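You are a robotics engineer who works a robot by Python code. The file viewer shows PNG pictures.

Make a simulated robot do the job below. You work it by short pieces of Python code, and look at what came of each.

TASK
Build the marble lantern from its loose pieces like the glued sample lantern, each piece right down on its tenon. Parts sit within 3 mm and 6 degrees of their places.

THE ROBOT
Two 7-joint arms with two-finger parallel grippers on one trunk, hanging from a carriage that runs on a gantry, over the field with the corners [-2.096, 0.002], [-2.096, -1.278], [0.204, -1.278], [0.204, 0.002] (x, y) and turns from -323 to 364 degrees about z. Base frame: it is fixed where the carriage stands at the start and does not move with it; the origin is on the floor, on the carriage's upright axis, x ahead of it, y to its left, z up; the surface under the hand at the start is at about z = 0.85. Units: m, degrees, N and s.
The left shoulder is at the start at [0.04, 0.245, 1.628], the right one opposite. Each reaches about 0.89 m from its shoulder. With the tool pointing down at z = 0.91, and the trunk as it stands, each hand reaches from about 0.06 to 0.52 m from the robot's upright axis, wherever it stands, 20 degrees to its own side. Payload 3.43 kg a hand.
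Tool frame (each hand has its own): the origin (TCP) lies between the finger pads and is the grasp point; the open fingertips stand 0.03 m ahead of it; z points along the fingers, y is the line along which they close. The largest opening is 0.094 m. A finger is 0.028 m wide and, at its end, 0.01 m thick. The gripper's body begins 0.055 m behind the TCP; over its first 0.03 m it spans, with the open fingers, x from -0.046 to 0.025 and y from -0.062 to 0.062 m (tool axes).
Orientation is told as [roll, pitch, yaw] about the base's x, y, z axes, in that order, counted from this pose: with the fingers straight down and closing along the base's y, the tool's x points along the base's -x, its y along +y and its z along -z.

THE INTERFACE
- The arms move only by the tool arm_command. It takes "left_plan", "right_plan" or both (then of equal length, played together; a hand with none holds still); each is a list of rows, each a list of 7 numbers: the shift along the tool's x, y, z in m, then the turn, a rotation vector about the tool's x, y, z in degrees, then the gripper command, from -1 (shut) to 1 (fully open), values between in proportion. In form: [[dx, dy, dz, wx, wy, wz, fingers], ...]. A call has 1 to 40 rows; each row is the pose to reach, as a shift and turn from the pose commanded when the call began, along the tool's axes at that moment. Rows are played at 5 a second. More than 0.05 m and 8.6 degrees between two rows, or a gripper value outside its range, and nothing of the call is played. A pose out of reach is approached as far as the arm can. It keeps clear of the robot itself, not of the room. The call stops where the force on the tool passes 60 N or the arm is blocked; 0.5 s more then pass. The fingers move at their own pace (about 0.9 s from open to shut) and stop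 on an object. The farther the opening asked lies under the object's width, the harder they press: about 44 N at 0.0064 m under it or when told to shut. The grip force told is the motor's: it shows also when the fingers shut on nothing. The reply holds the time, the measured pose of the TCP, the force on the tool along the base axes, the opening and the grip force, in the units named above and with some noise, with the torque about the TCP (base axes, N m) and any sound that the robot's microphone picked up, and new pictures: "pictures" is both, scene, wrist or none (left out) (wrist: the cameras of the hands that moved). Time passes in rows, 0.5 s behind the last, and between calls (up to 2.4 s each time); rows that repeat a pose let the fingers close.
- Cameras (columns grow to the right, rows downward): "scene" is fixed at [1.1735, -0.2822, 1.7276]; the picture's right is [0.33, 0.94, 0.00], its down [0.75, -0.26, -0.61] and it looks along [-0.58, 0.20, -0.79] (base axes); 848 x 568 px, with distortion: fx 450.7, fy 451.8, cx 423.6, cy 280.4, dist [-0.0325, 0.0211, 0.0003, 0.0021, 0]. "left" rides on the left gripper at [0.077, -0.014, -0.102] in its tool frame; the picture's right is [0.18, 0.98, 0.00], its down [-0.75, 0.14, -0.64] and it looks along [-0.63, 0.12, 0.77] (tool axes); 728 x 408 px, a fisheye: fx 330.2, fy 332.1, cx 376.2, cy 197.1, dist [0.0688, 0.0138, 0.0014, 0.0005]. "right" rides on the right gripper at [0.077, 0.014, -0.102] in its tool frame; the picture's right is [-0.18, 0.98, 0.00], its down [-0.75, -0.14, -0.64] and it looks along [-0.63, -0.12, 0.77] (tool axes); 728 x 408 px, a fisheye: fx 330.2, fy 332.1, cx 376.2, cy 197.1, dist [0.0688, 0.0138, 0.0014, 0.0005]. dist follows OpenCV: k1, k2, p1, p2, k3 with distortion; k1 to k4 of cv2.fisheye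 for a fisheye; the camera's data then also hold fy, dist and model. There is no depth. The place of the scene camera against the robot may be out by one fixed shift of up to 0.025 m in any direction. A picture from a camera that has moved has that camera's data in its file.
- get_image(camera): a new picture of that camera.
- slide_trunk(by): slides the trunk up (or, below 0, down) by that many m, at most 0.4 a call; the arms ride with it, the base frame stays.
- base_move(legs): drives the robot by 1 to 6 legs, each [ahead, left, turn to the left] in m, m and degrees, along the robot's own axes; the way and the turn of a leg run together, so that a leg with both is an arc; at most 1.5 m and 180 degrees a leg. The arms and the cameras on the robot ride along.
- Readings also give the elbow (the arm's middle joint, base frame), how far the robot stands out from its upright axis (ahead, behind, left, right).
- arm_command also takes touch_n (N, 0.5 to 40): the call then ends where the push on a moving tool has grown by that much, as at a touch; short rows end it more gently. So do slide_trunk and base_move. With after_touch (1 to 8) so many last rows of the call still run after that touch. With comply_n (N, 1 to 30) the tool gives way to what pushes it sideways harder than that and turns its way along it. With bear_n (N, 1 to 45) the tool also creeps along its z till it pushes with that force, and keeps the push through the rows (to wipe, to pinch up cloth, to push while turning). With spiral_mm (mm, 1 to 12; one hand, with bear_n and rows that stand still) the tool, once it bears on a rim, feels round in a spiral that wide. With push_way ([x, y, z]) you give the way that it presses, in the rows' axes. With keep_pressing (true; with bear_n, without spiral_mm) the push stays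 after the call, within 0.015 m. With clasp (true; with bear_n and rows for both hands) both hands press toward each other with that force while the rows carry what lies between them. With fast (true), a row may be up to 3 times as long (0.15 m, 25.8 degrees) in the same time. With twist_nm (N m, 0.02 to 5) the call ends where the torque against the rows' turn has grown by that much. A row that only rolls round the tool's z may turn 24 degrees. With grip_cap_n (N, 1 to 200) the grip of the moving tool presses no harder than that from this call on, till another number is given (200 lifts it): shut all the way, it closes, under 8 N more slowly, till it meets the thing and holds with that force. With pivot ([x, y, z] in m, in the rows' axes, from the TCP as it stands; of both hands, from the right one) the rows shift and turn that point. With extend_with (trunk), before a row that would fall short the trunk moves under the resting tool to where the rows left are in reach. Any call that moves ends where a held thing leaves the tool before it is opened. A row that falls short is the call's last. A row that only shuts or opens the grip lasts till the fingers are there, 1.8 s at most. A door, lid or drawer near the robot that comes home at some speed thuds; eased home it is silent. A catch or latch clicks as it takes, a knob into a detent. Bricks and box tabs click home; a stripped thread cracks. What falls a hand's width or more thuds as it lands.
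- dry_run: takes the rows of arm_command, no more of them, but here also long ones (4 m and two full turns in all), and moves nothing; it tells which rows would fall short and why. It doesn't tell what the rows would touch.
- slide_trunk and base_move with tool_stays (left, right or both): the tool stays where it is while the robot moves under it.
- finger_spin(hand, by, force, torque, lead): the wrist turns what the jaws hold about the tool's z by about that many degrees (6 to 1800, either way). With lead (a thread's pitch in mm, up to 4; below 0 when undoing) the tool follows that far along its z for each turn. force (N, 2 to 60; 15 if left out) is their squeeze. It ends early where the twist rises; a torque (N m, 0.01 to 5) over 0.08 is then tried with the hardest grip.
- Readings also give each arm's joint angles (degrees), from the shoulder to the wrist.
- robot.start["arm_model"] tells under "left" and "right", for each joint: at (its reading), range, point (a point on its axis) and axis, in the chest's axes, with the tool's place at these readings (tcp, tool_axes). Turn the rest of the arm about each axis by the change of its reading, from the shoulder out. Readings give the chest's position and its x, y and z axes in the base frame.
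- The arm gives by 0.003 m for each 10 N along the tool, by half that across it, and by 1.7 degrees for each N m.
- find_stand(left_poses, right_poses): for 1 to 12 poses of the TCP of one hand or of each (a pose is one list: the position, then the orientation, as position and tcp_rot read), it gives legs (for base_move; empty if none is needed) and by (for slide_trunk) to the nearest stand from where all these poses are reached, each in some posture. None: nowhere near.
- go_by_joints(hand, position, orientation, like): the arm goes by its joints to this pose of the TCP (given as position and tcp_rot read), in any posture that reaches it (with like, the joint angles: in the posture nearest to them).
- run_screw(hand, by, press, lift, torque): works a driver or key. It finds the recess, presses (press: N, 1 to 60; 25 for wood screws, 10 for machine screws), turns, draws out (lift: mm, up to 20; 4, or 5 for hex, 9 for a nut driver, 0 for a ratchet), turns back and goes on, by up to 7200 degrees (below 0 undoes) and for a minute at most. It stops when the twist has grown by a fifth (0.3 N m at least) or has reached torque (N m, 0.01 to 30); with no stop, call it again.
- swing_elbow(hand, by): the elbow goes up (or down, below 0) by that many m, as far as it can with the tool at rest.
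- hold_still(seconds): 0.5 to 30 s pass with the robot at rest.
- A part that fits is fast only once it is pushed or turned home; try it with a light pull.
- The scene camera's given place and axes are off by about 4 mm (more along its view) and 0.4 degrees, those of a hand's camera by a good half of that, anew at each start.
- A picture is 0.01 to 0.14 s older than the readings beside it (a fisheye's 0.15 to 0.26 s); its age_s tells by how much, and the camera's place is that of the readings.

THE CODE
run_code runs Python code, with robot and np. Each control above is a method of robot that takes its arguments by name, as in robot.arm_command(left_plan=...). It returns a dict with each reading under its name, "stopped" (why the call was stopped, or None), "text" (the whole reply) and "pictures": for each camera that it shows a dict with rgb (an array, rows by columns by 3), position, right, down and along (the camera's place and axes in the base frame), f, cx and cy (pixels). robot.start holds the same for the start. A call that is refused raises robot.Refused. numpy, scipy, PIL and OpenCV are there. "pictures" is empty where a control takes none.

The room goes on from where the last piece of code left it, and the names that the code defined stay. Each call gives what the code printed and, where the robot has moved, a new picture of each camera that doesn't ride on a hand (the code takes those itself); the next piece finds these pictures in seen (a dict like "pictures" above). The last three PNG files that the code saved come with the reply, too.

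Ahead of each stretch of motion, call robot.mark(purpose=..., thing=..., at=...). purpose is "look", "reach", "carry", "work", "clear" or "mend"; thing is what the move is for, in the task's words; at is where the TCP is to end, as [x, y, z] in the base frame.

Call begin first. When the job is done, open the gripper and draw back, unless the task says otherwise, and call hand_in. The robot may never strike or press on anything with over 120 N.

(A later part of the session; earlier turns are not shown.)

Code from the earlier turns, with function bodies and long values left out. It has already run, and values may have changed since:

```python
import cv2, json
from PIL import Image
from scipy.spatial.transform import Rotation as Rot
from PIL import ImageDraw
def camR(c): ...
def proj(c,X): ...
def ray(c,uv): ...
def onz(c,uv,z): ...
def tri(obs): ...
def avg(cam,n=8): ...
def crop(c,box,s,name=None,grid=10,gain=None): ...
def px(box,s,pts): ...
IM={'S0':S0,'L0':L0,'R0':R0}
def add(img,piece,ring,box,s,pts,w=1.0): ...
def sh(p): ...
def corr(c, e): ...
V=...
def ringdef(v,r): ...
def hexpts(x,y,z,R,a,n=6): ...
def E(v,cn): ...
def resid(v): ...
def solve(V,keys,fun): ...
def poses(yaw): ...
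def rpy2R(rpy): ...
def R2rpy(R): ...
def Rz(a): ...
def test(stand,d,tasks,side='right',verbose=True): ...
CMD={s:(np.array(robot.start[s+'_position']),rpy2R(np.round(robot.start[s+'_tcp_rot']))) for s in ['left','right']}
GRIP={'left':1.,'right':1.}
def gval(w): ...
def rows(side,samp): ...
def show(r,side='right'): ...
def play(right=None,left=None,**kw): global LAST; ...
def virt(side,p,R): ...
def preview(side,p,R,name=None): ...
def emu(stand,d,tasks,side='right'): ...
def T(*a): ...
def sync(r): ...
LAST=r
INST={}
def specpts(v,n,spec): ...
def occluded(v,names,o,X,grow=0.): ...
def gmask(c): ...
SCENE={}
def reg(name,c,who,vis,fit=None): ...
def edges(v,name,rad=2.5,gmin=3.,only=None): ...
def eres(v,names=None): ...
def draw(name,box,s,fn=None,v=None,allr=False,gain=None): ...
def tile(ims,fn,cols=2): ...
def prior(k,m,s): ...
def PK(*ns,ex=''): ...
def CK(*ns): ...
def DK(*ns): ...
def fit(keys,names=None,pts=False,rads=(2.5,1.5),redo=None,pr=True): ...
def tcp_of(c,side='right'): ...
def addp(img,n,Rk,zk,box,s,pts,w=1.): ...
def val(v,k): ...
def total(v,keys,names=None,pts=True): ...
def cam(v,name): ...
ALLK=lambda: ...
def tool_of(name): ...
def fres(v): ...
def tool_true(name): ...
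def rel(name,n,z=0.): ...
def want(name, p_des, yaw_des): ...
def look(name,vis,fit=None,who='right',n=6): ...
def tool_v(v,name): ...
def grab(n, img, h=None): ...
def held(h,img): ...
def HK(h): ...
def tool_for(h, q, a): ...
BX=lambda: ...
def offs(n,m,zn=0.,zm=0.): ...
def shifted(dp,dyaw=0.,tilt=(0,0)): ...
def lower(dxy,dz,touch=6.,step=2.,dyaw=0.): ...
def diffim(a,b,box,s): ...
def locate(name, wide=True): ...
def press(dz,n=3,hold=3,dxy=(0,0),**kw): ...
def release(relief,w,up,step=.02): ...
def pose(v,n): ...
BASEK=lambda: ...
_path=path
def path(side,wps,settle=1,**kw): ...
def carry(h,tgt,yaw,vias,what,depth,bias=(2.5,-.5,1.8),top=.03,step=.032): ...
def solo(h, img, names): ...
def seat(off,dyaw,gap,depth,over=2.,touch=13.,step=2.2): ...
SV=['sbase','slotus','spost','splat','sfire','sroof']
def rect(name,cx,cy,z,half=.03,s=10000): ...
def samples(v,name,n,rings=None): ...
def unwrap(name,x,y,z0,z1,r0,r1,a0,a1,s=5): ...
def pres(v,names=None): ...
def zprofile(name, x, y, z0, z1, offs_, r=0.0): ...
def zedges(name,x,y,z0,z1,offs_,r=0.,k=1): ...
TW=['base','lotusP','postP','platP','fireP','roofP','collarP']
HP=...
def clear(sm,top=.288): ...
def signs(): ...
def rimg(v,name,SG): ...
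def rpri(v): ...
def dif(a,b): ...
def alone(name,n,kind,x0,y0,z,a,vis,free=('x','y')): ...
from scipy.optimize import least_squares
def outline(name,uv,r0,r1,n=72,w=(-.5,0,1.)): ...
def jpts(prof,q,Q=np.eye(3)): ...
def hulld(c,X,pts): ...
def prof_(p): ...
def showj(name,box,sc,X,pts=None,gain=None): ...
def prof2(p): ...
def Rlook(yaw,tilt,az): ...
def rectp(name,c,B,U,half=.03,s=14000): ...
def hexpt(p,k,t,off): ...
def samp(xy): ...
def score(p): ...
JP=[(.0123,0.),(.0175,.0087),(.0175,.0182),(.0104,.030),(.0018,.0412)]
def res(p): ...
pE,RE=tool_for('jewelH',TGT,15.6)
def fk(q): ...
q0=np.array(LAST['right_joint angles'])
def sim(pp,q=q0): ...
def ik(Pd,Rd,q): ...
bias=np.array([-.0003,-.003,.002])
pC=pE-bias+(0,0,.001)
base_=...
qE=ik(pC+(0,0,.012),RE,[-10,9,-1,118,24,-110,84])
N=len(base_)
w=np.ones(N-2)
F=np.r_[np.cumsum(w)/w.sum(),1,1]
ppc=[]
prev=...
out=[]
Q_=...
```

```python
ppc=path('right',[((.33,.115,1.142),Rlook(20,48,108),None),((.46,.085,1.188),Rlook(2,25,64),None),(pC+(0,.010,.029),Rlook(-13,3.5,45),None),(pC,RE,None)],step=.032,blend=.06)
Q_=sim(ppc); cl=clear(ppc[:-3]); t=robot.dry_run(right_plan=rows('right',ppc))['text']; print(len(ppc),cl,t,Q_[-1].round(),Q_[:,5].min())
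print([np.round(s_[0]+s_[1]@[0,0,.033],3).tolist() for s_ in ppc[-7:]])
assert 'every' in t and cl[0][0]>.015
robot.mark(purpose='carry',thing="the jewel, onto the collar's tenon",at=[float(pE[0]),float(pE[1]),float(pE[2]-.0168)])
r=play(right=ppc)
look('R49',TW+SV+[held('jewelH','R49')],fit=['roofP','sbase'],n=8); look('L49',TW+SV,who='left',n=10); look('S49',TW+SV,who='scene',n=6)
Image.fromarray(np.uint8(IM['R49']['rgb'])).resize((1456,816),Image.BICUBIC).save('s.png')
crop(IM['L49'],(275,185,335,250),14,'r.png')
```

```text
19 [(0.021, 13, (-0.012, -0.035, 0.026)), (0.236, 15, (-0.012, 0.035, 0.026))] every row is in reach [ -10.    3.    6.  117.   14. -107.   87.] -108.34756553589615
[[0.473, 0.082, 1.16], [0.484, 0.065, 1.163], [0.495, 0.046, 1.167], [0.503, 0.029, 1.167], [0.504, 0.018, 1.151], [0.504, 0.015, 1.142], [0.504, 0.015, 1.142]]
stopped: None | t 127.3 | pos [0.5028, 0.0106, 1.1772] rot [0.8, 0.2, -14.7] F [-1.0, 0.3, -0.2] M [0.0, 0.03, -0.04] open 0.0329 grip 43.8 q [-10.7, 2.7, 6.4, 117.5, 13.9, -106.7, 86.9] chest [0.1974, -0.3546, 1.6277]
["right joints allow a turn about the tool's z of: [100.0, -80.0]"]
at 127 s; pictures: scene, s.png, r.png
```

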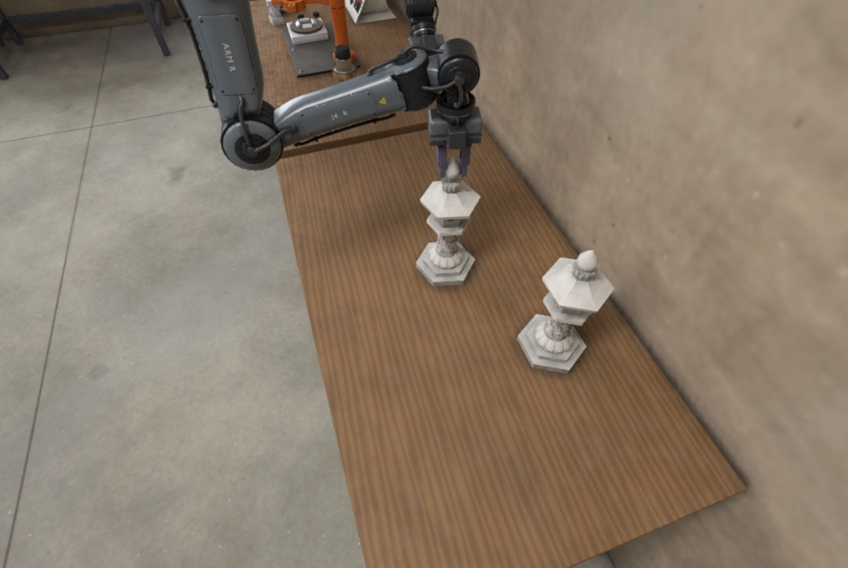

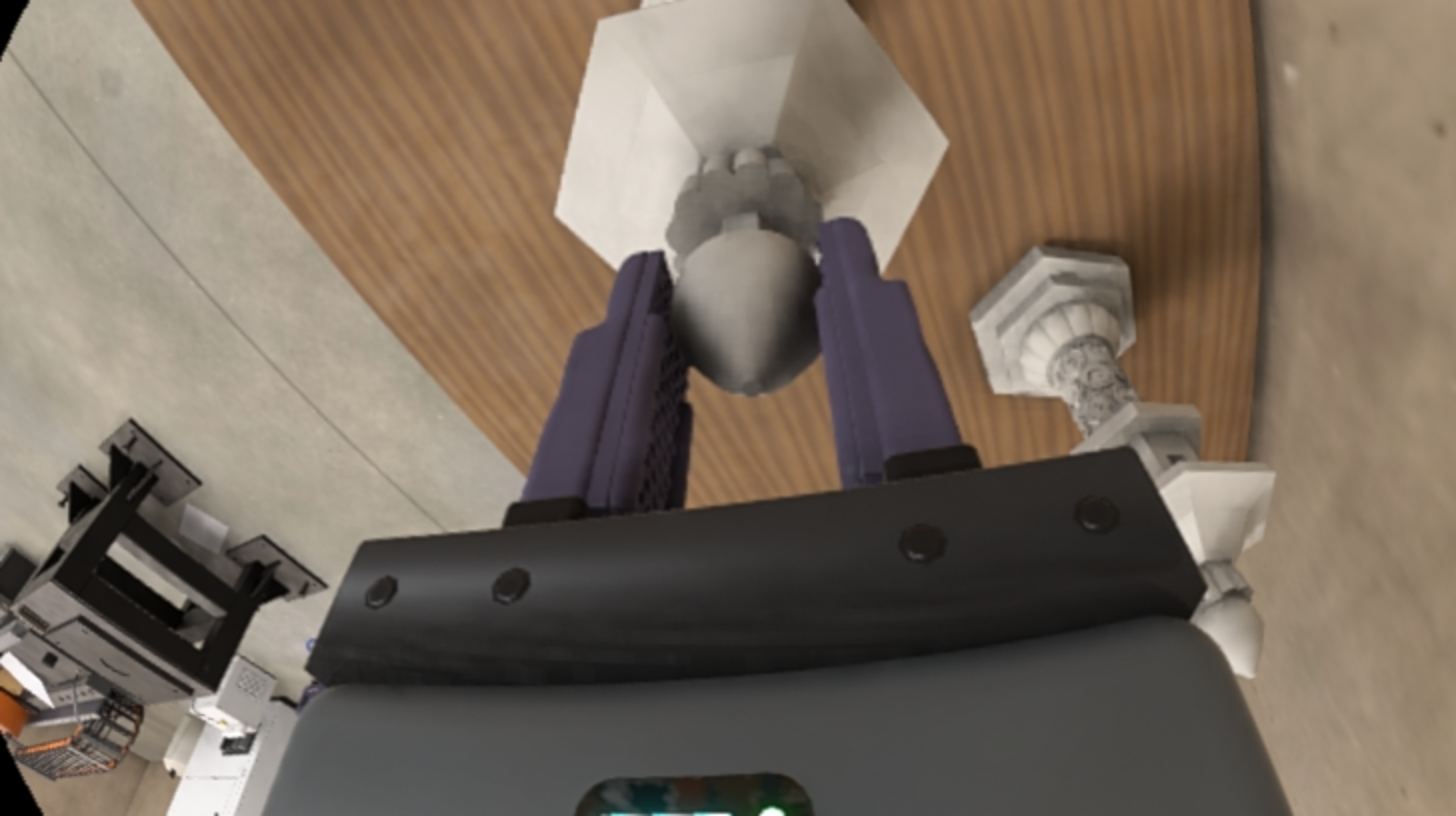

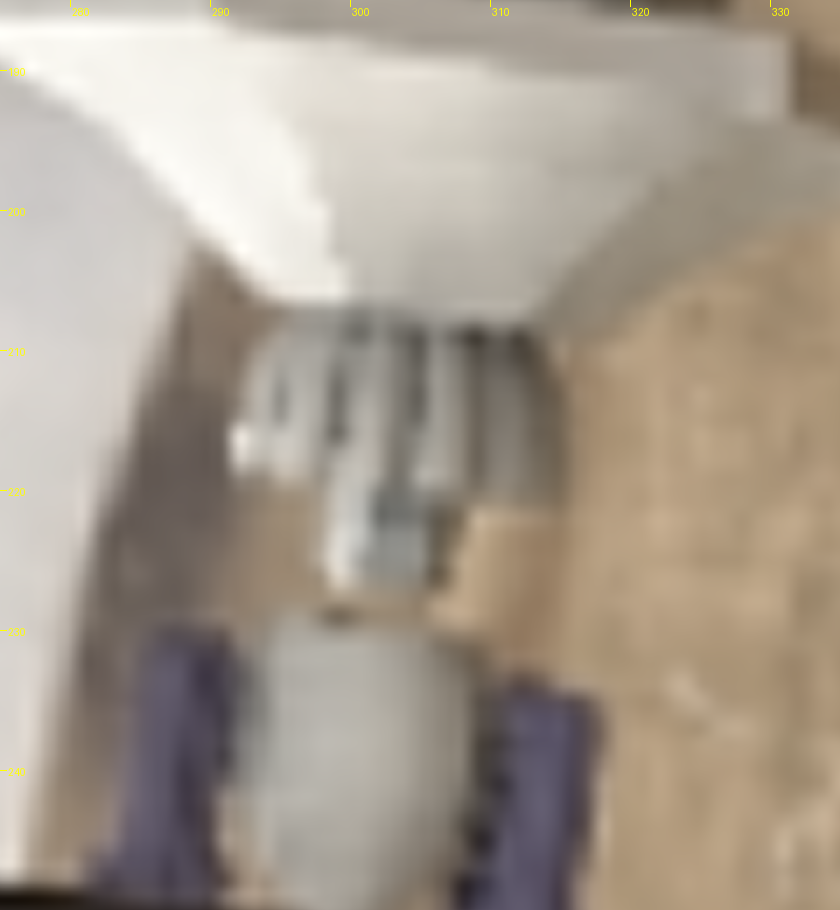

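```python
SCENE['R49']=(TW+SV+['jewelH@R49'],['roofP','sbase','slotus','sroof','splat'])
locate('R49'); print(tool_true('R49')[0],R2rpy(tool_true('R49')[1]))
print('bottom vs tenon top',offs('jewelH@R49','collarP',0,V['hct']))
SCENE['R49']=(TW+SV+['jewelH@R49'],['roofP','collarP']); keep={k:V[k] for k in DK('R49')}
locate('R49',wide=True); print('roof+collar only',tool_true('R49')[0],offs('jewelH@R49','collarP',0,V['hct']))
SCENE['L49']=(TW+SV,['base','lotusP','postP','platP','fireP','roofP','sbase','slotus','spost','splat','sfire','sroof']); locate('L49',wide=False)
cL=cam(V,'L49'); G=np.float32(IM['L49']['rgb'])
# side view, straightened: across (horizontal, square to the line of sight) against height
def side(name,x,y,z0,z1,half=.04,s=10000):
    c=cam(V,name); d=np.array([x,y])-c['position'][:2]; d/=np.linalg.norm(d); u=np.array([-d[1],d[0],0.])
    gx,gz=np.meshgrid(np.arange(-half,half,1/s),np.arange(z1,z0,-1/s)); X=np.array([x,y,V['zt']])+gx.ravel()[:,None]*u+gz.ravel()[:,None]*np.array([0,0,1.])
    q=proj(c,X).reshape(*gx.shape,2).astype(np.float32); a=cv2.remap(np.float32(IM[name]['rgb']),q[...,0],q[...,1],cv2.INTER_CUBIC)[:,::-1]
    im=Image.fromarray(np.uint8(np.clip(a,0,255))); dd=ImageDraw.Draw(im); W=im.width
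    for z in np.arange(np.ceil(z0*100)/100,z1,.01): v=(z1-z)*s; dd.line([(0,v),(14,v)],fill='yellow'); dd.text((16,v-5),str(int(round(z*1000))),fill='yellow')
    for v in range(0,im.height,20): dd.line([(W/2,v),(W/2,v+4)],fill='red')
    return im,a
im,a=side('L49',V['collarP_x'],V['collarP_y'],.245,.33)
tile([im,draw('R49',(300,40,450,210),5,allr=True)],'r.png')
print(zedges('L49',V['collarP_x'],V['collarP_y'],.280,.300,[-.003,0,.003],k=2))
for z in (.300,.305,.310):
    row=a[int((.33-z)*1e4)].mean(1); xs=(np.arange(len(row))-400+.5)/10; g=row[6:]-row[:-6]; i=np.argmin(g[:200]); j=600+np.argmax(g[600:]); print(z,xs[i+3],xs[j+3],'fingers mid (to picture right +)',(xs[i+3]+xs[j+3])/2)
```

```text
R49 score 188.8 d [ 0.04  0.17  0.31 -0.08 -0.87 -1.11]
[0.50526021 0.01146207 1.1773513 ] [  0.81461961   0.243347   -14.75168938]
bottom vs tenon top (array([ 1.11, -0.13,  6.36]), np.float64(-0.28), array([ 0.01, -0.19]))
R49 score 188.5 d [ 0.04  0.13  0.32  0.07 -0.85 -1.11]
roof+collar only [0.50524488 0.01146625 1.17733356] (array([ 1.1 , -0.12,  6.34]), np.float64(-0.28), array([ 0.  , -0.18]))
L49 score 402.7 d [ 0.39 -0.5  -0.18  0.33  0.21 -0.2 ]
[[(np.float64(290.4), 14), (np.float64(293.3), 18)], [(np.float64(290.1), 4), (np.float64(292.8), 9)], [(np.float64(284.8), 6), (np.float64(292.8), 5)]]
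0.3 -28.65 37.25 fingers mid (to picture right +) 4.300000000000001
0.305 -29.05 36.65 fingers mid (to picture right +) 3.799999999999999
0.31 -28.75 37.75 fingers mid (to picture right +) 4.5
at 127 s; pictures: r.png
```

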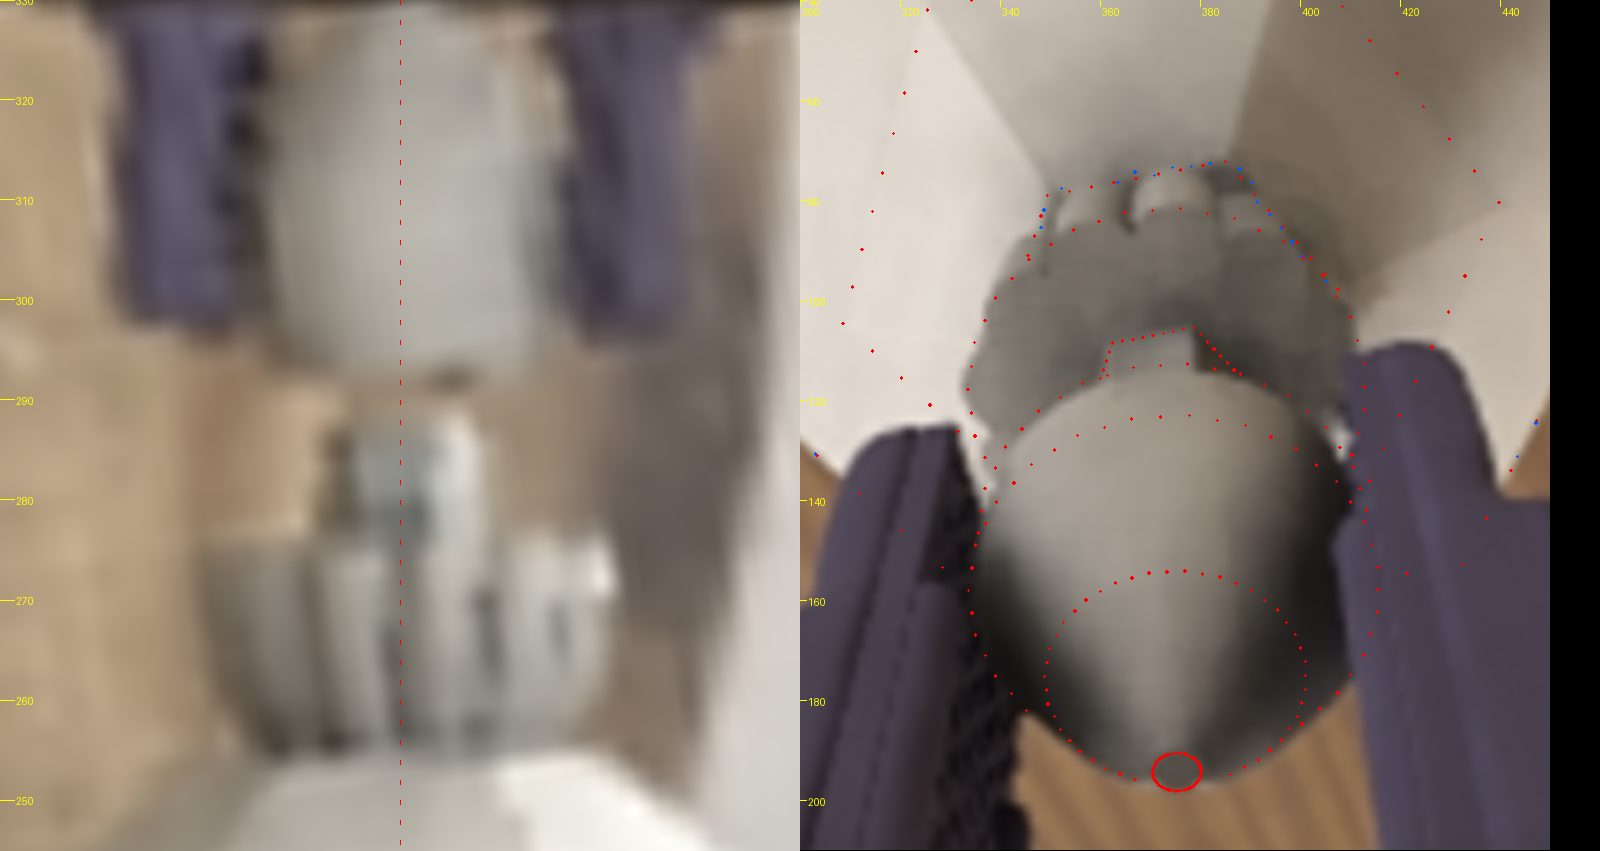

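```python
z_before=CMD['right'][0][2]
r=seat((1.2,.1),-.1,5.6,11.8,over=1.6,touch=9.)
print(r['text'][:400])
look('R50',TW+SV+[held('jewelH','R50')],fit=['roofP','collarP'],n=8); look('L50',TW+SV,who='left',n=10,fit=SCENE['L49'][1])
locate('R50'); locate('L50',wide=False)
print(tool_true('R50')[0],R2rpy(tool_true('R50')[1]),'bottom vs collar top',offs('jewelH@R50','collarP',0,V['hco']))
im,a=side('L50',V['collarP_x'],V['collarP_y'],.245,.33); im2,a2=side('L50',V['sample_x'],V['sample_y'],.245,.33)
tile([im,im2],'r.png'); tile([crop(IM['R49'],(300,40,450,210),5),draw('R50',(300,40,450,210),5,allr=True)],'s.png')
```

```text
stopped: None | t 130.0 | pos [0.5024, 0.0104, 1.1596] rot [0.9, 0.2, -14.7] F [0.9, 0.4, 6.1] M [-0.03, 0.04, -0.01] open 0.0329 grip 44.0 q [-11.4, 2.1, 6.2, 115.5, 14.1, -103.9, 86.6] chest [0.1975, -0.3544, 1.6277]
["right joints allow a turn about the tool's z of: [110.0, -90.0]"]
clock: 130.0
left_position: [0.0695, 0.12, 1.1076]
left_tcp_rot: [0.1, -45.1, -5.8]
left_ft_force: [0.3, -0.2, -0.1]
left_mean force: [-0.24, 0.24, 0.05]
left_moment: [-0.01, -0.01, 0.0]
left_opening: 0.094
left_grip_force: 0.1
left_joint angles: [37.6, 28.6, -51.7, 61.7, -67.9, 4.5, 2.2]
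left_elbow: [-0.1936, -0.1197, 1.3931]
right_position: [0.5024, 0.0104, 1.1596]
right_tcp_rot: [0.9, 0.2, -14.
R50 score 47.1 d [ 0.3  -0.17 -0.62 -0.06  0.07 -0.06]
L50 score 408.6 d [ 0.21 -0.72 -0.08  0.57  0.06 -0.43]
[0.50307151 0.0113675  1.16075226] [  0.84314172   0.24718095 -14.62859366] bottom vs collar top (array([-1.08, -0.21,  1.56]), np.float64(-0.16), array([ 0.01, -0.22]))
at 130 s; pictures: scene, r.png, s.png
```

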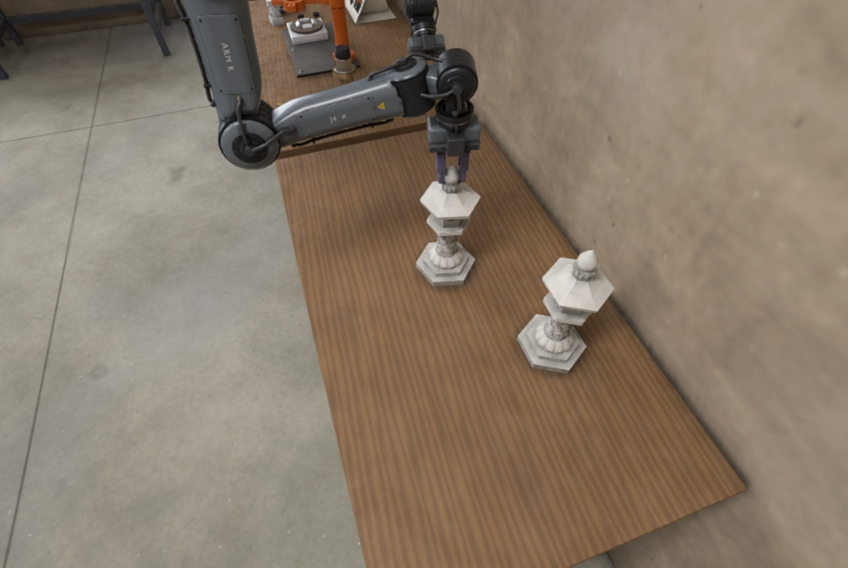

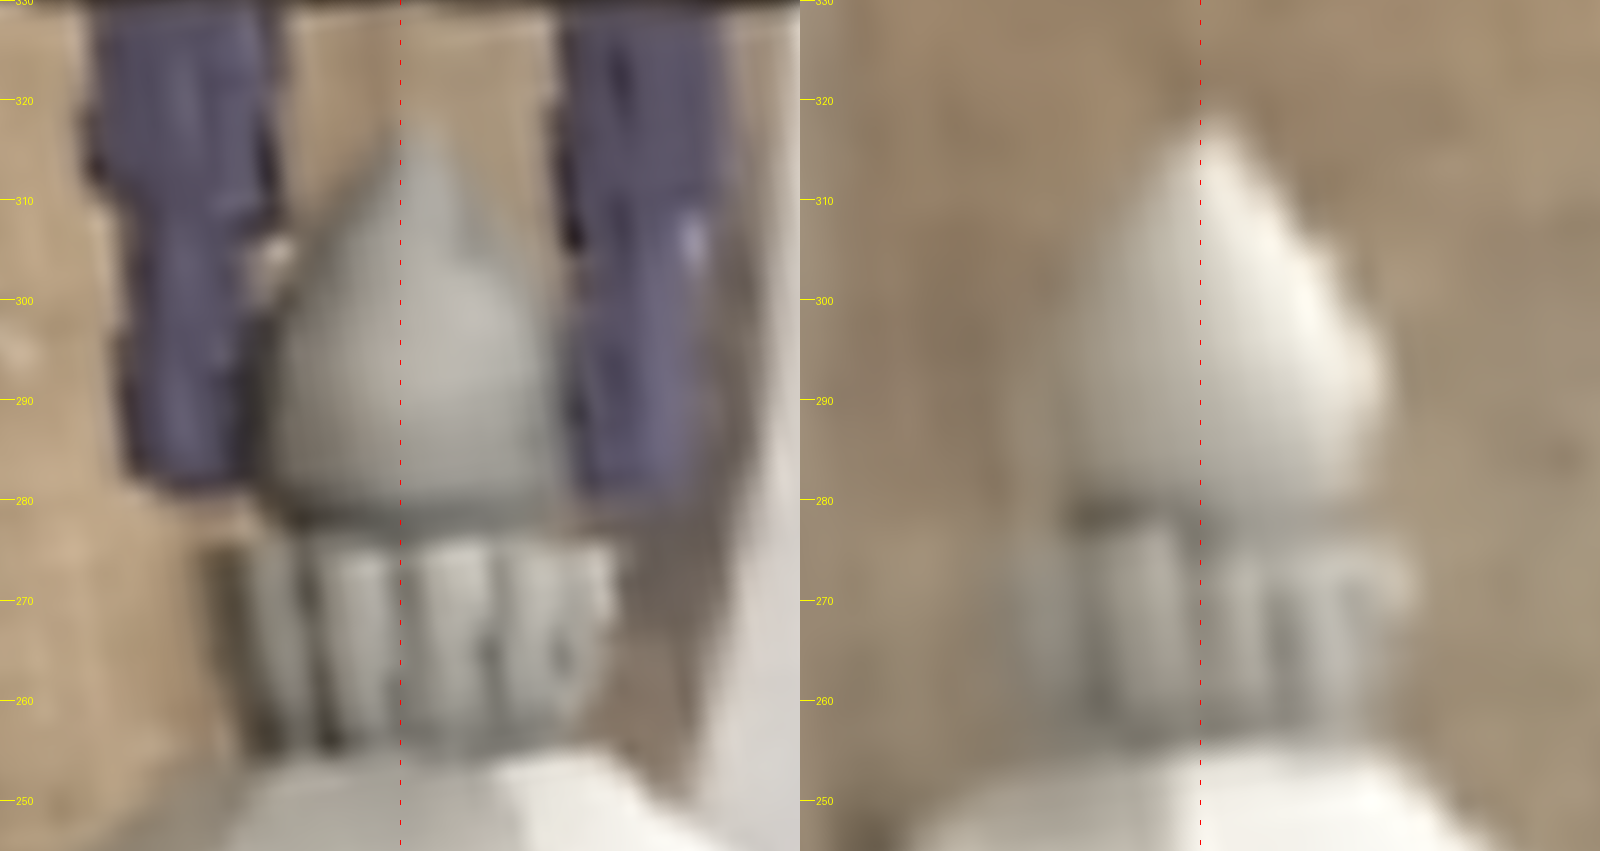

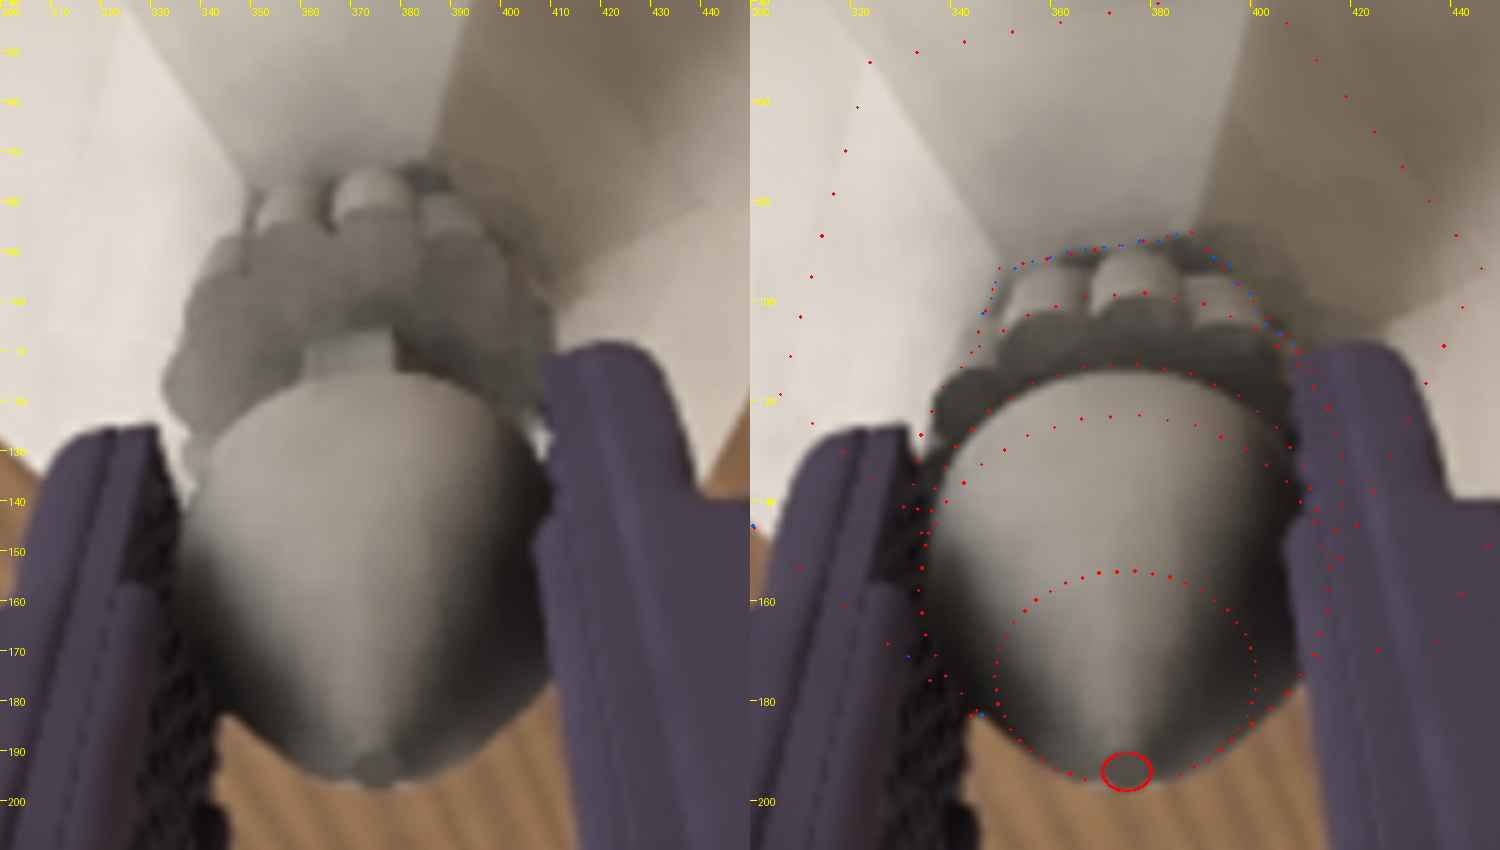

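```python
def sprof(name,x,y,o0,o1,z0,z1,ch=(1/3,1/3,1/3)):
    im,a=side(name,x,y,z0,z1); p=(a[:,int(400+o0*10):int(400+o1*10)]@np.array(ch)).mean(1); zz=z1*1000-np.arange(len(p))/10; return zz,p
def sedge(name,x,y,o0,o1,z0,z1,ch=(1/3,1/3,1/3)):
    zz,p=sprof(name,x,y,o0,o1,z0,z1,ch); g=np.abs(p[16:]-p[:-16]); i=np.argmax(g); return round(zz[i+8],2),int(g[i])
cx,cy=V['collarP_x'],V['collarP_y']; RB=(-1,0,1)
print('jewel bottom, hover',[sedge('L49',cx,cy,a,b,.289,.297,RB) for a,b in [(-6,-2),(-2,2),(8,11)]])
print('collar top, hover',[sedge('L49',cx,cy,a,b,.271,.281,RB) for a,b in [(-15,-11),(11,15),(15,19)]])
print('tenon top',[sedge('L49',cx,cy,a,b,.283,.2915,RB) for a,b in [(-3,0),(0,3)]])
for nm,z0,z1 in [('L49',.290,.303),('L50',.276,.287)]: print('finger ends',nm,[sedge(nm,cx,cy,a,b,z0,z1,(1,0,0)) for a,b in [(-24,-19),(20,25)]])
print('tip built',sedge('L50',cx,cy,0,3,.311,.324,RB),'tip sample',sedge('L50',V['sample_x'],V['sample_y'],0,3,.311,.324,RB))
print([l for l in LAST['text'].split('\n') if l.startswith('right_') or 'sound' in l])
```

```text
jewel bottom, hover [(np.float64(292.3), 9), (np.float64(292.8), 10), (np.float64(292.3), 9)]
collar top, hover [(np.float64(275.6), 9), (np.float64(276.1), 7), (np.float64(275.9), 5)]
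tenon top [(np.float64(287.5), 11), (np.float64(287.6), 11)]
finger ends L49 [(np.float64(297.0), 32), (np.float64(295.6), 21)]
finger ends L50 [(np.float64(280.3), 46), (np.float64(280.7), 12)]
tip built (np.float64(317.0), 9) tip sample (np.float64(315.9), 5)
['right_position: [0.5024, 0.0104, 1.1596]', 'right_tcp_rot: [0.9, 0.2, -14.7]', 'right_ft_force: [0.9, 0.4, 6.1]', 'right_mean force: [-0.06, 0.64, 4.94]', 'right_moment: [-0.03, 0.04, -0.01]', 'right_opening: 0.0329', 'right_grip_force: 44.0', 'right_joint angles: [-11.4, 2.1, 6.2, 115.5, 14.1, -103.9, 86.6]', 'right_elbow: [0.4592, -0.3496, 1.2867]']
at 130 s; pictures: none, as the robot has not moved
```

```python
p0,R=CMD['right']; p1=p0+(0,0,.0013); g=GRIP['right']; ex=R[:,0]*(1,1,0)
sm=[(p1,R,g),(p1,R,gval(.06))]
old=CMD['right']; CMD['right']=(p1,R); GRIP['right']=gval(.06)
pF=np.array([.37,-.12,1.17])
sm+=path('right',[(p1+ex*.006+(0,0,.026),R,None),(p1+ex*.07+(0,0,.040),R,None),(pF,rpy2R([0,0,-5]),1.)],step=.03,blend=.04); CMD['right']=old; GRIP['right']=g
HP0=HP; HP=[h for h in HP0 if h[0]!=(0,0,0.02)]
cl=[clear([s_],top=.318)[0][0] for s_ in sm]; HP=HP0
t=robot.dry_run(right_plan=rows('right',sm))['text']; print(t,cl); print([np.round(s_[0],3).tolist() for s_ in sm]); print(sim(sm,np.array(LAST['right_joint angles'])).round()[::2])
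```

```text
every row is in reach [0.008, 0.008, 0.009, 0.009, 0.025, 0.037, 0.042, 0.057, 0.074, 0.085, 0.097, 0.103, 0.103]
[[0.503, 0.014, 1.157], [0.503, 0.014, 1.157], [0.5, 0.014, 1.17], [0.483, 0.019, 1.186], [0.455, 0.025, 1.192], [0.429, 0.013, 1.194], [0.416, -0.013, 1.189], [0.405, -0.039, 1.185], [0.393, -0.066, 1.18], [0.382, -0.093, 1.175], [0.373, -0.112, 1.171], [0.37, -0.12, 1.17], [0.37, -0.12, 1.17]]
[[ -11.    2.    6.  115.   14. -104.   87.]
 [ -10.    3.    5.  117.   14. -106.   88.]
 [  -8.    5.   -3.  118.   14. -110.   97.]
 [ -14.    7.  -10.  124.   13. -109.  102.]
 [ -22.   10.  -15.  129.   12. -105.  106.]
 [ -29.   14.  -21.  133.   10. -101.  111.]
 [ -30.   15.  -22.  133.   10. -101.  113.]]
at 130 s; pictures: scene
```

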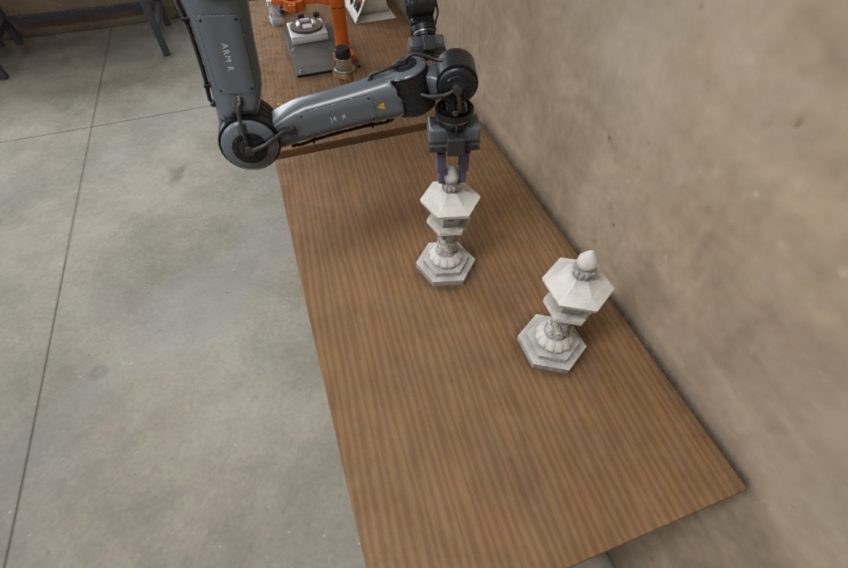

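```python
robot.mark(purpose='clear',thing='the jewel and the finished lantern',at=[float(x) for x in pF])
r=play(right=sm); print([l for l in r['text'].split('\n') if 'sound' in l or 'heard' in l])
look('R51',TW+SV,n=8); look('L51',TW+SV,who='left',n=12,fit=SCENE['L49'][1]); look('S51',TW+SV,who='scene',n=12)
Image.fromarray(np.uint8(IM['R51']['rgb'])).resize((1456,816),Image.BICUBIC).save('t.png')
crop(IM['S51'],(400,150,630,385),5,'s.png')
crop(IM['L51'],(255,40,430,255),6).rotate(180).save('r.png')
```

```text
stopped: None | t 133.3 | pos [0.3705, -0.1242, 1.1698] rot [-0.2, -0.1, -5.3] F [0.6, 0.4, -0.7] M [-0.03, 0.0, 0.0] open 0.0923 grip 0.1 q [-29.9, 16.1, -22.1, 133.5, 11.3, -100.3, 112.4] chest [0.1974, -0.3546, 1.6277]
["right joints allow a turn about the tool's z of: [70.0, -230.0]"]
[]
at 133 s; pictures: scene, t.png, s.png, r.png
```

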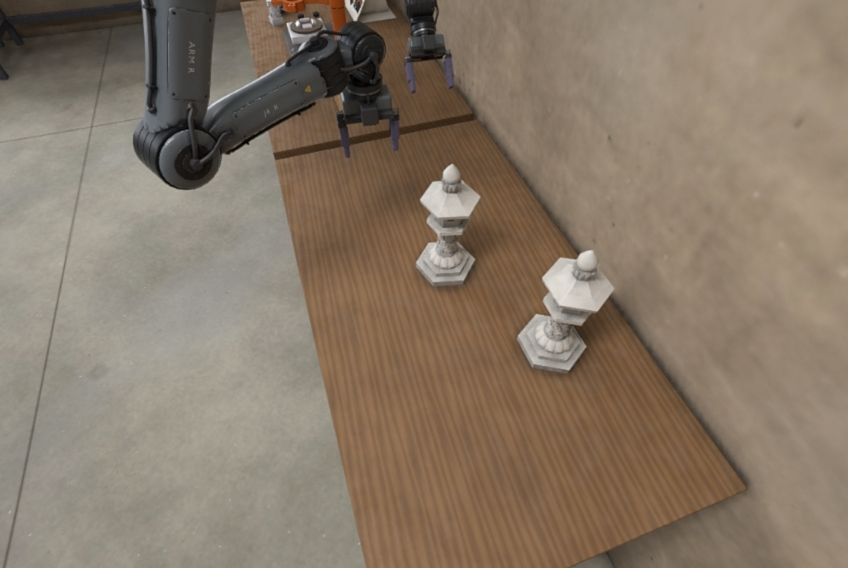

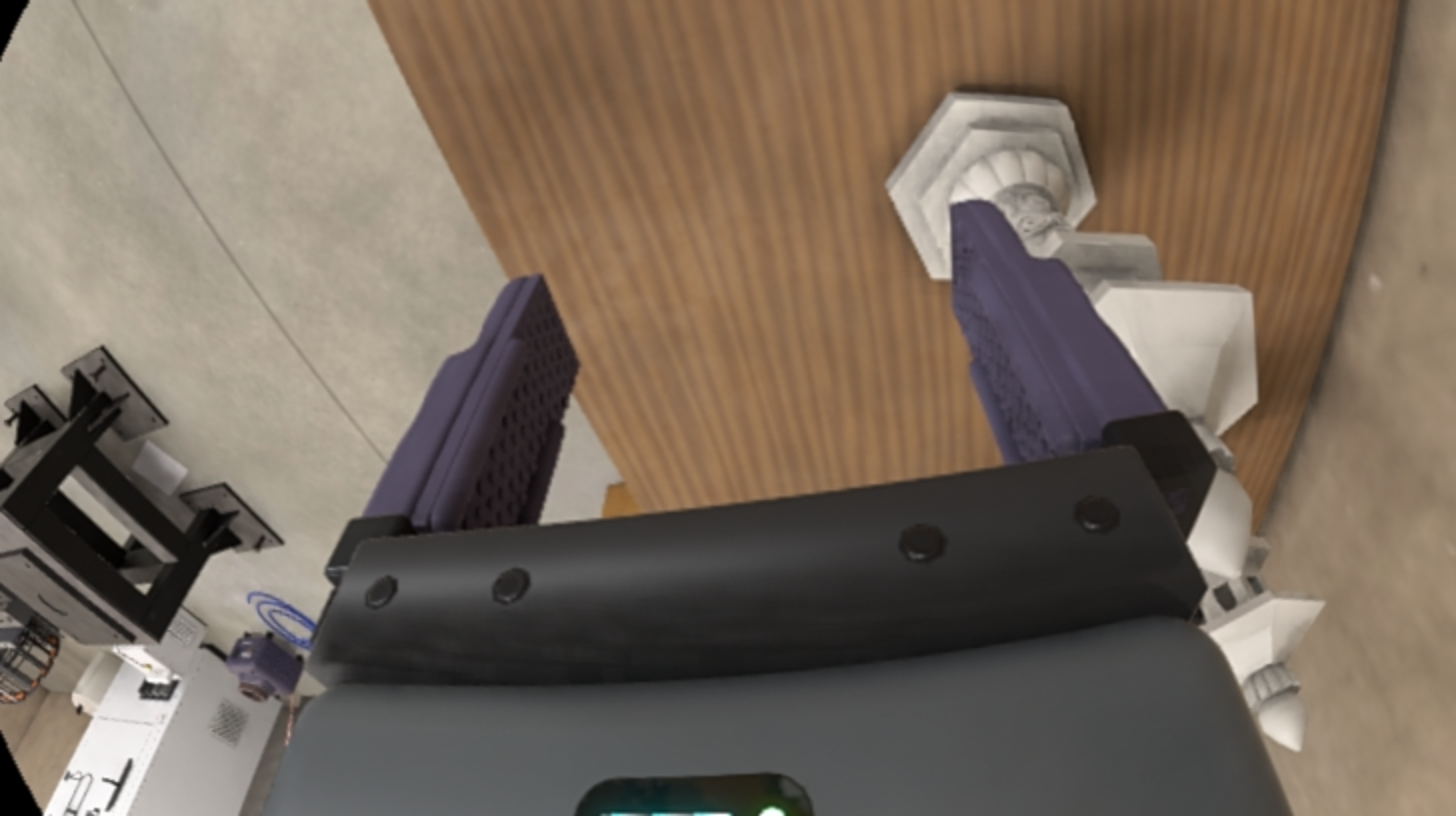

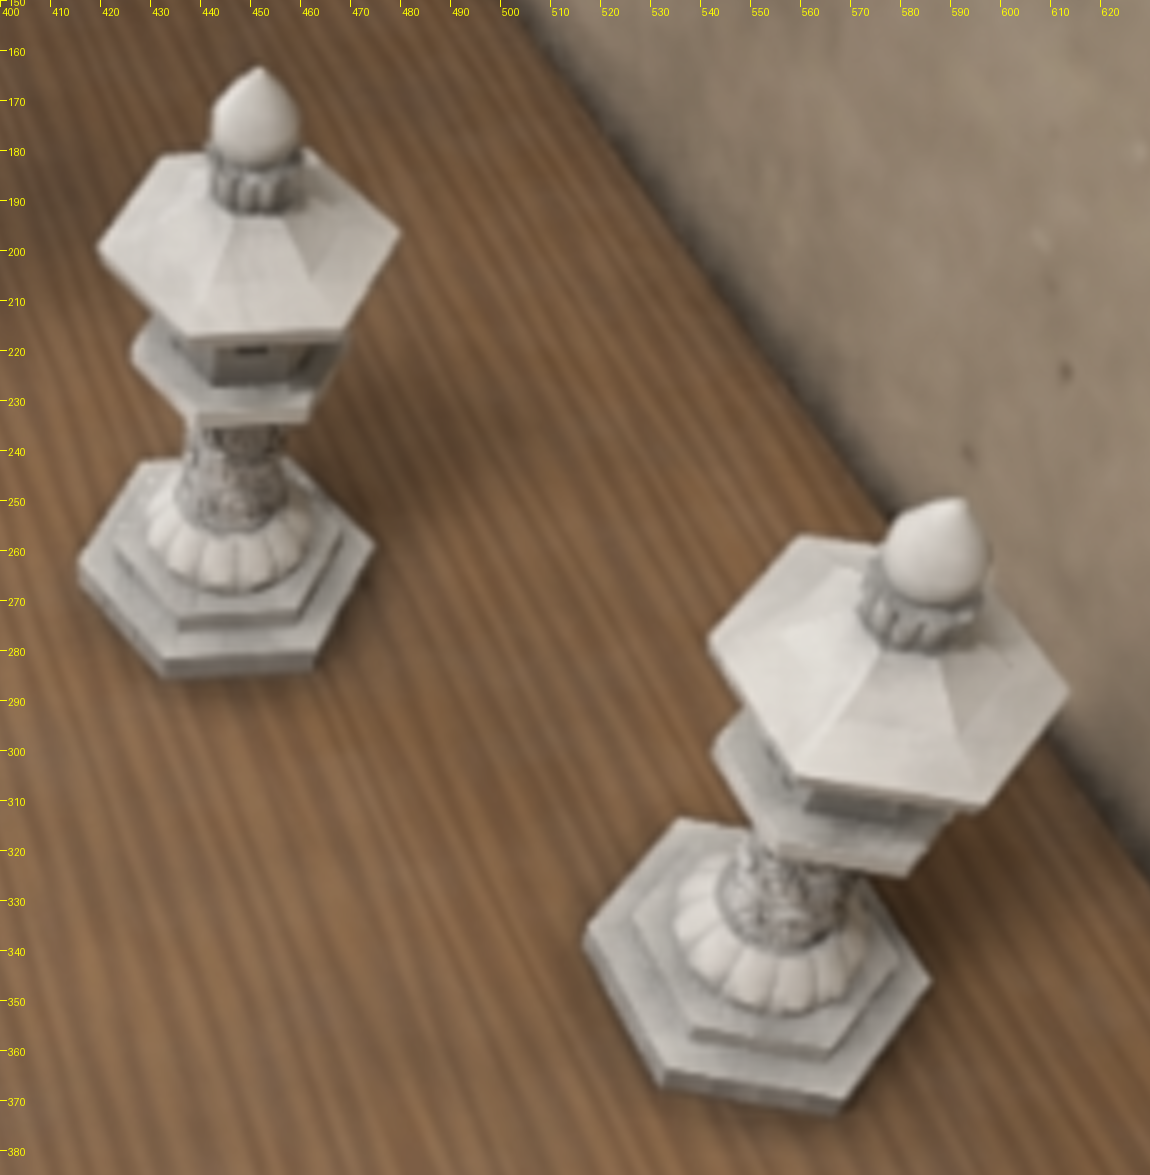

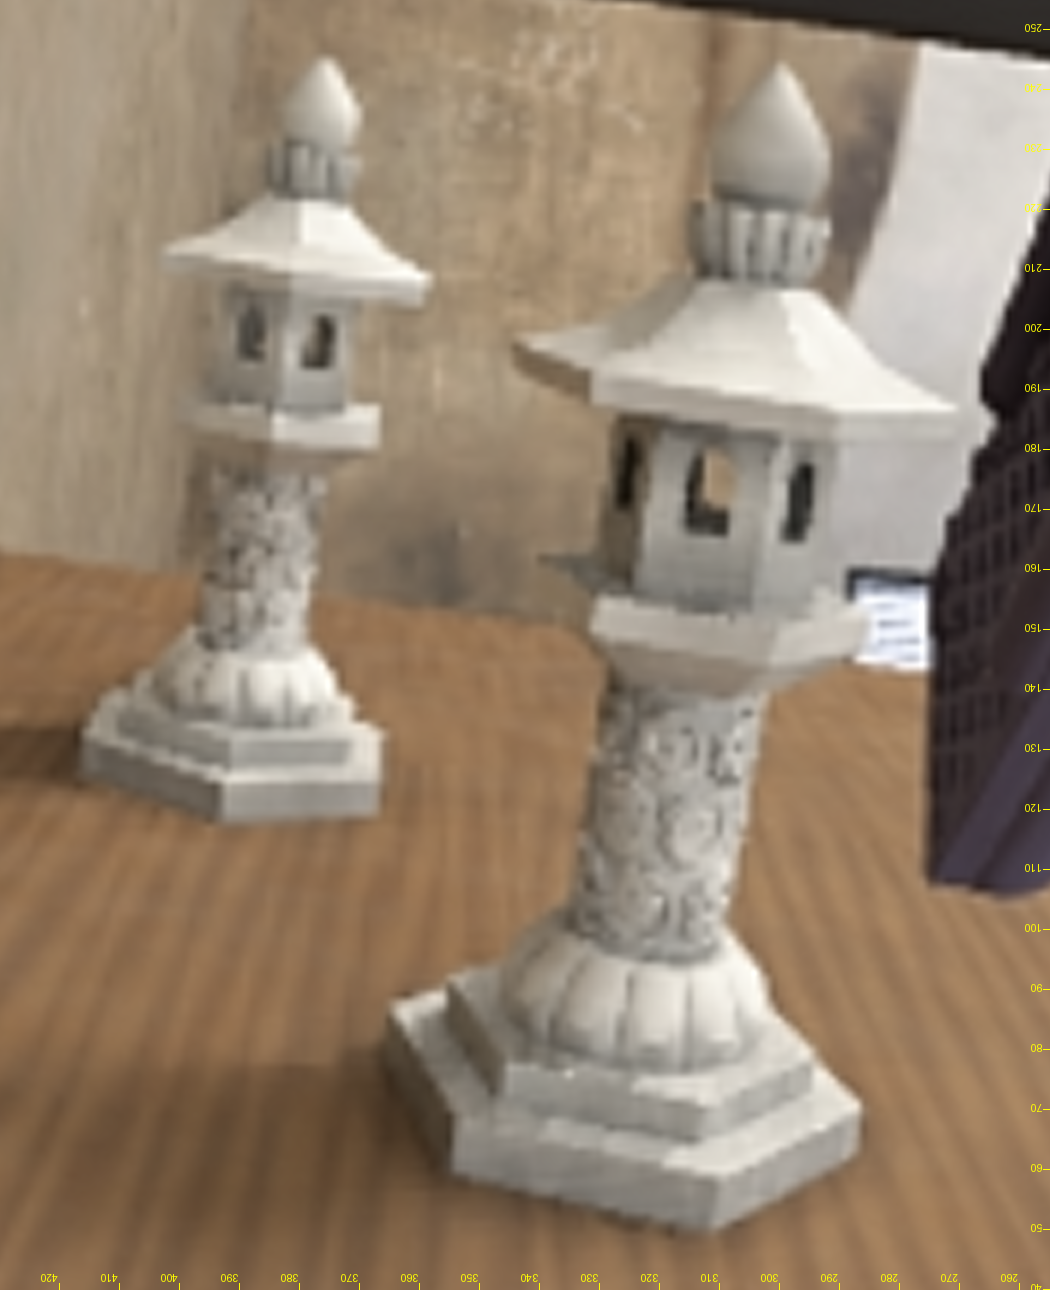

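```python
V_keep=dict(V)
INST['jewelP']='jewel'; INST['sjewel']='jewel'
V.update(jewelP_x=.5025,jewelP_y=.0121,jewelP_z=.2755,jewelP_a=15.6)
ft=['base','lotusP','platP','fireP','roofP','sbase','slotus','splat','sfire','sroof']
for n in ('L51','S51','R51'): SCENE[n]=(TW+SV+['jewelP'],ft if n!='R51' else ['base','lotusP','platP','roofP','sroof'])
for n in ('L51','S51','R51'): locate(n,wide=(n=='R51'))
sd=fit(PK('base','lotusP','platP','fireP','roofP')+DK('L51','S51','R51'),names=['L51','S51','R51'],rads=(1.5,1.2))
for n in ['lotusP','platP','fireP','roofP']: o=offs(n,'base'); print(n,o[0],round(np.hypot(*o[0][:2]),2),o[1])
# jewels by outline: built one and the sample's as a control
def jfit(obs,q0):
    def res(p): return np.concatenate([hulld(cam(V,n),jpts(JP,q0+p[:3]),o)-p[3+i] for i,(n,o) in enumerate(obs)]+[p[3:]*.3])
    s=least_squares(res,np.zeros(3+len(obs)),x_scale=[.001]*3+[.3]*len(obs),loss='soft_l1',f_scale=.3); return s.x
def jout(n,q0,rr,keepf):
    uv=proj(cam(V,n),[q0+(0,0,.018)])[0]; o=outline(n,uv,rr[0],rr[1],60,w=(-1,0,1.)); return o[keepf(o,uv)&(o[:,2]>3)]
qb=np.array([V['base_x'],V['base_y'],V['zt']+.2755]); qs=np.array([V['sample_x'],V['sample_y'],V['zt']+.2755])
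ob=[('L51',jout('L51',qb,(6,15),lambda o,uv:o[:,1]>uv[1]-6)),('S51',jout('S51',qb,(6,13.5),lambda o,uv:o[:,1]<uv[1]+3))]
os_=[('L51',jout('L51',qs,(4,11),lambda o,uv:o[:,1]>uv[1]-4)),('S51',jout('S51',qs,(7,14.5),lambda o,uv:(o[:,1]<uv[1]+3)&~((o[:,0]<uv[0])&(o[:,1]>uv[1]-4))))]
pb=jfit(ob,qb); ps=jfit(os_,qs); print('jewel built',np.round(pb[:3]*1000,2),pb[3:].round(2),'sample',np.round(ps[:3]*1000,2),ps[3:].round(2))
ims=[]
for obs,q in ((ob,qb+pb[:3]),(os_,qs+ps[:3])):
    for n,o in obs:
        uv=proj(cam(V,n),[q+(0,0,.018)])[0].round().astype(int); ims.append(showj(n,np.array([uv[0]-18,uv[1]-18,uv[0]+18,uv[1]+18]),15,jpts(JP,q)[::2],o))
tile(ims,'r.png')
tile([side('L51',V['base_x'],V['base_y'],.21,.33)[0],side('L51',V['sample_x'],V['sample_y'],.21,.33)[0]],'s.png')
```

```text
L51 score 383.7 d [ 0.31 -0.25 -0.38 -0.27  0.47 -0.12]
S51 score 452.3 d [ 0.54 -0.67  0.79  0.6   0.19 -0.61]
R51 score 192.9 d [ 1.36 -0.58  0.18  2.94  0.44 -0.97]
{'base_x': (501.52, 0.36), 'base_y': (11.06, 0.27), 'base_a': (15.24, 0.23), 'lotusP_x': (501.2, 0.45), 'lotusP_y': (11.33, 0.38), 'lotusP_a': (-77744.89, 2.48), 'platP_x': (502.82, 0.37), 'platP_y': (11.66, 0.39), 'platP_a': (16.14, 0.6), 'fireP_x': (504.06, 1.1), 'fireP_y': (11.56, 0.83), 'fireP_a': (15.69, 4.69), 'roofP_x': (504.03, 0.37), 'roofP_y': (11.82, 0.32), 'roofP_a': (15.64, 0.3)}
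rms px {'L51': 0.32, 'S51': 0.27, 'R51': 0.26}
lotusP [-0.32  0.28 30.48] 0.43 -0.13
platP [  1.3   0.6 141.5] 1.43 0.9
fireP [  2.54   0.5  166.28] 2.59 0.46
roofP [  2.51   0.76 219.73] 2.62 0.4
code81:13: RuntimeWarning: invalid value encountered in scalar divide
  r_=(rr[8:-8][lo:hi+1]*wv[lo:hi+1]).sum()/wv[lo:hi+1].sum(); out.append([uv[0]+r_*np.cos(a),uv[1]+r_*np.sin(a),g[i]])
jewel built [ 2.65 -0.17  0.59] [-0.01  0.19] sample [-1.31 -0.72  0.74] [-0.16 -0.37]
at 133 s; pictures: r.png, s.png
```

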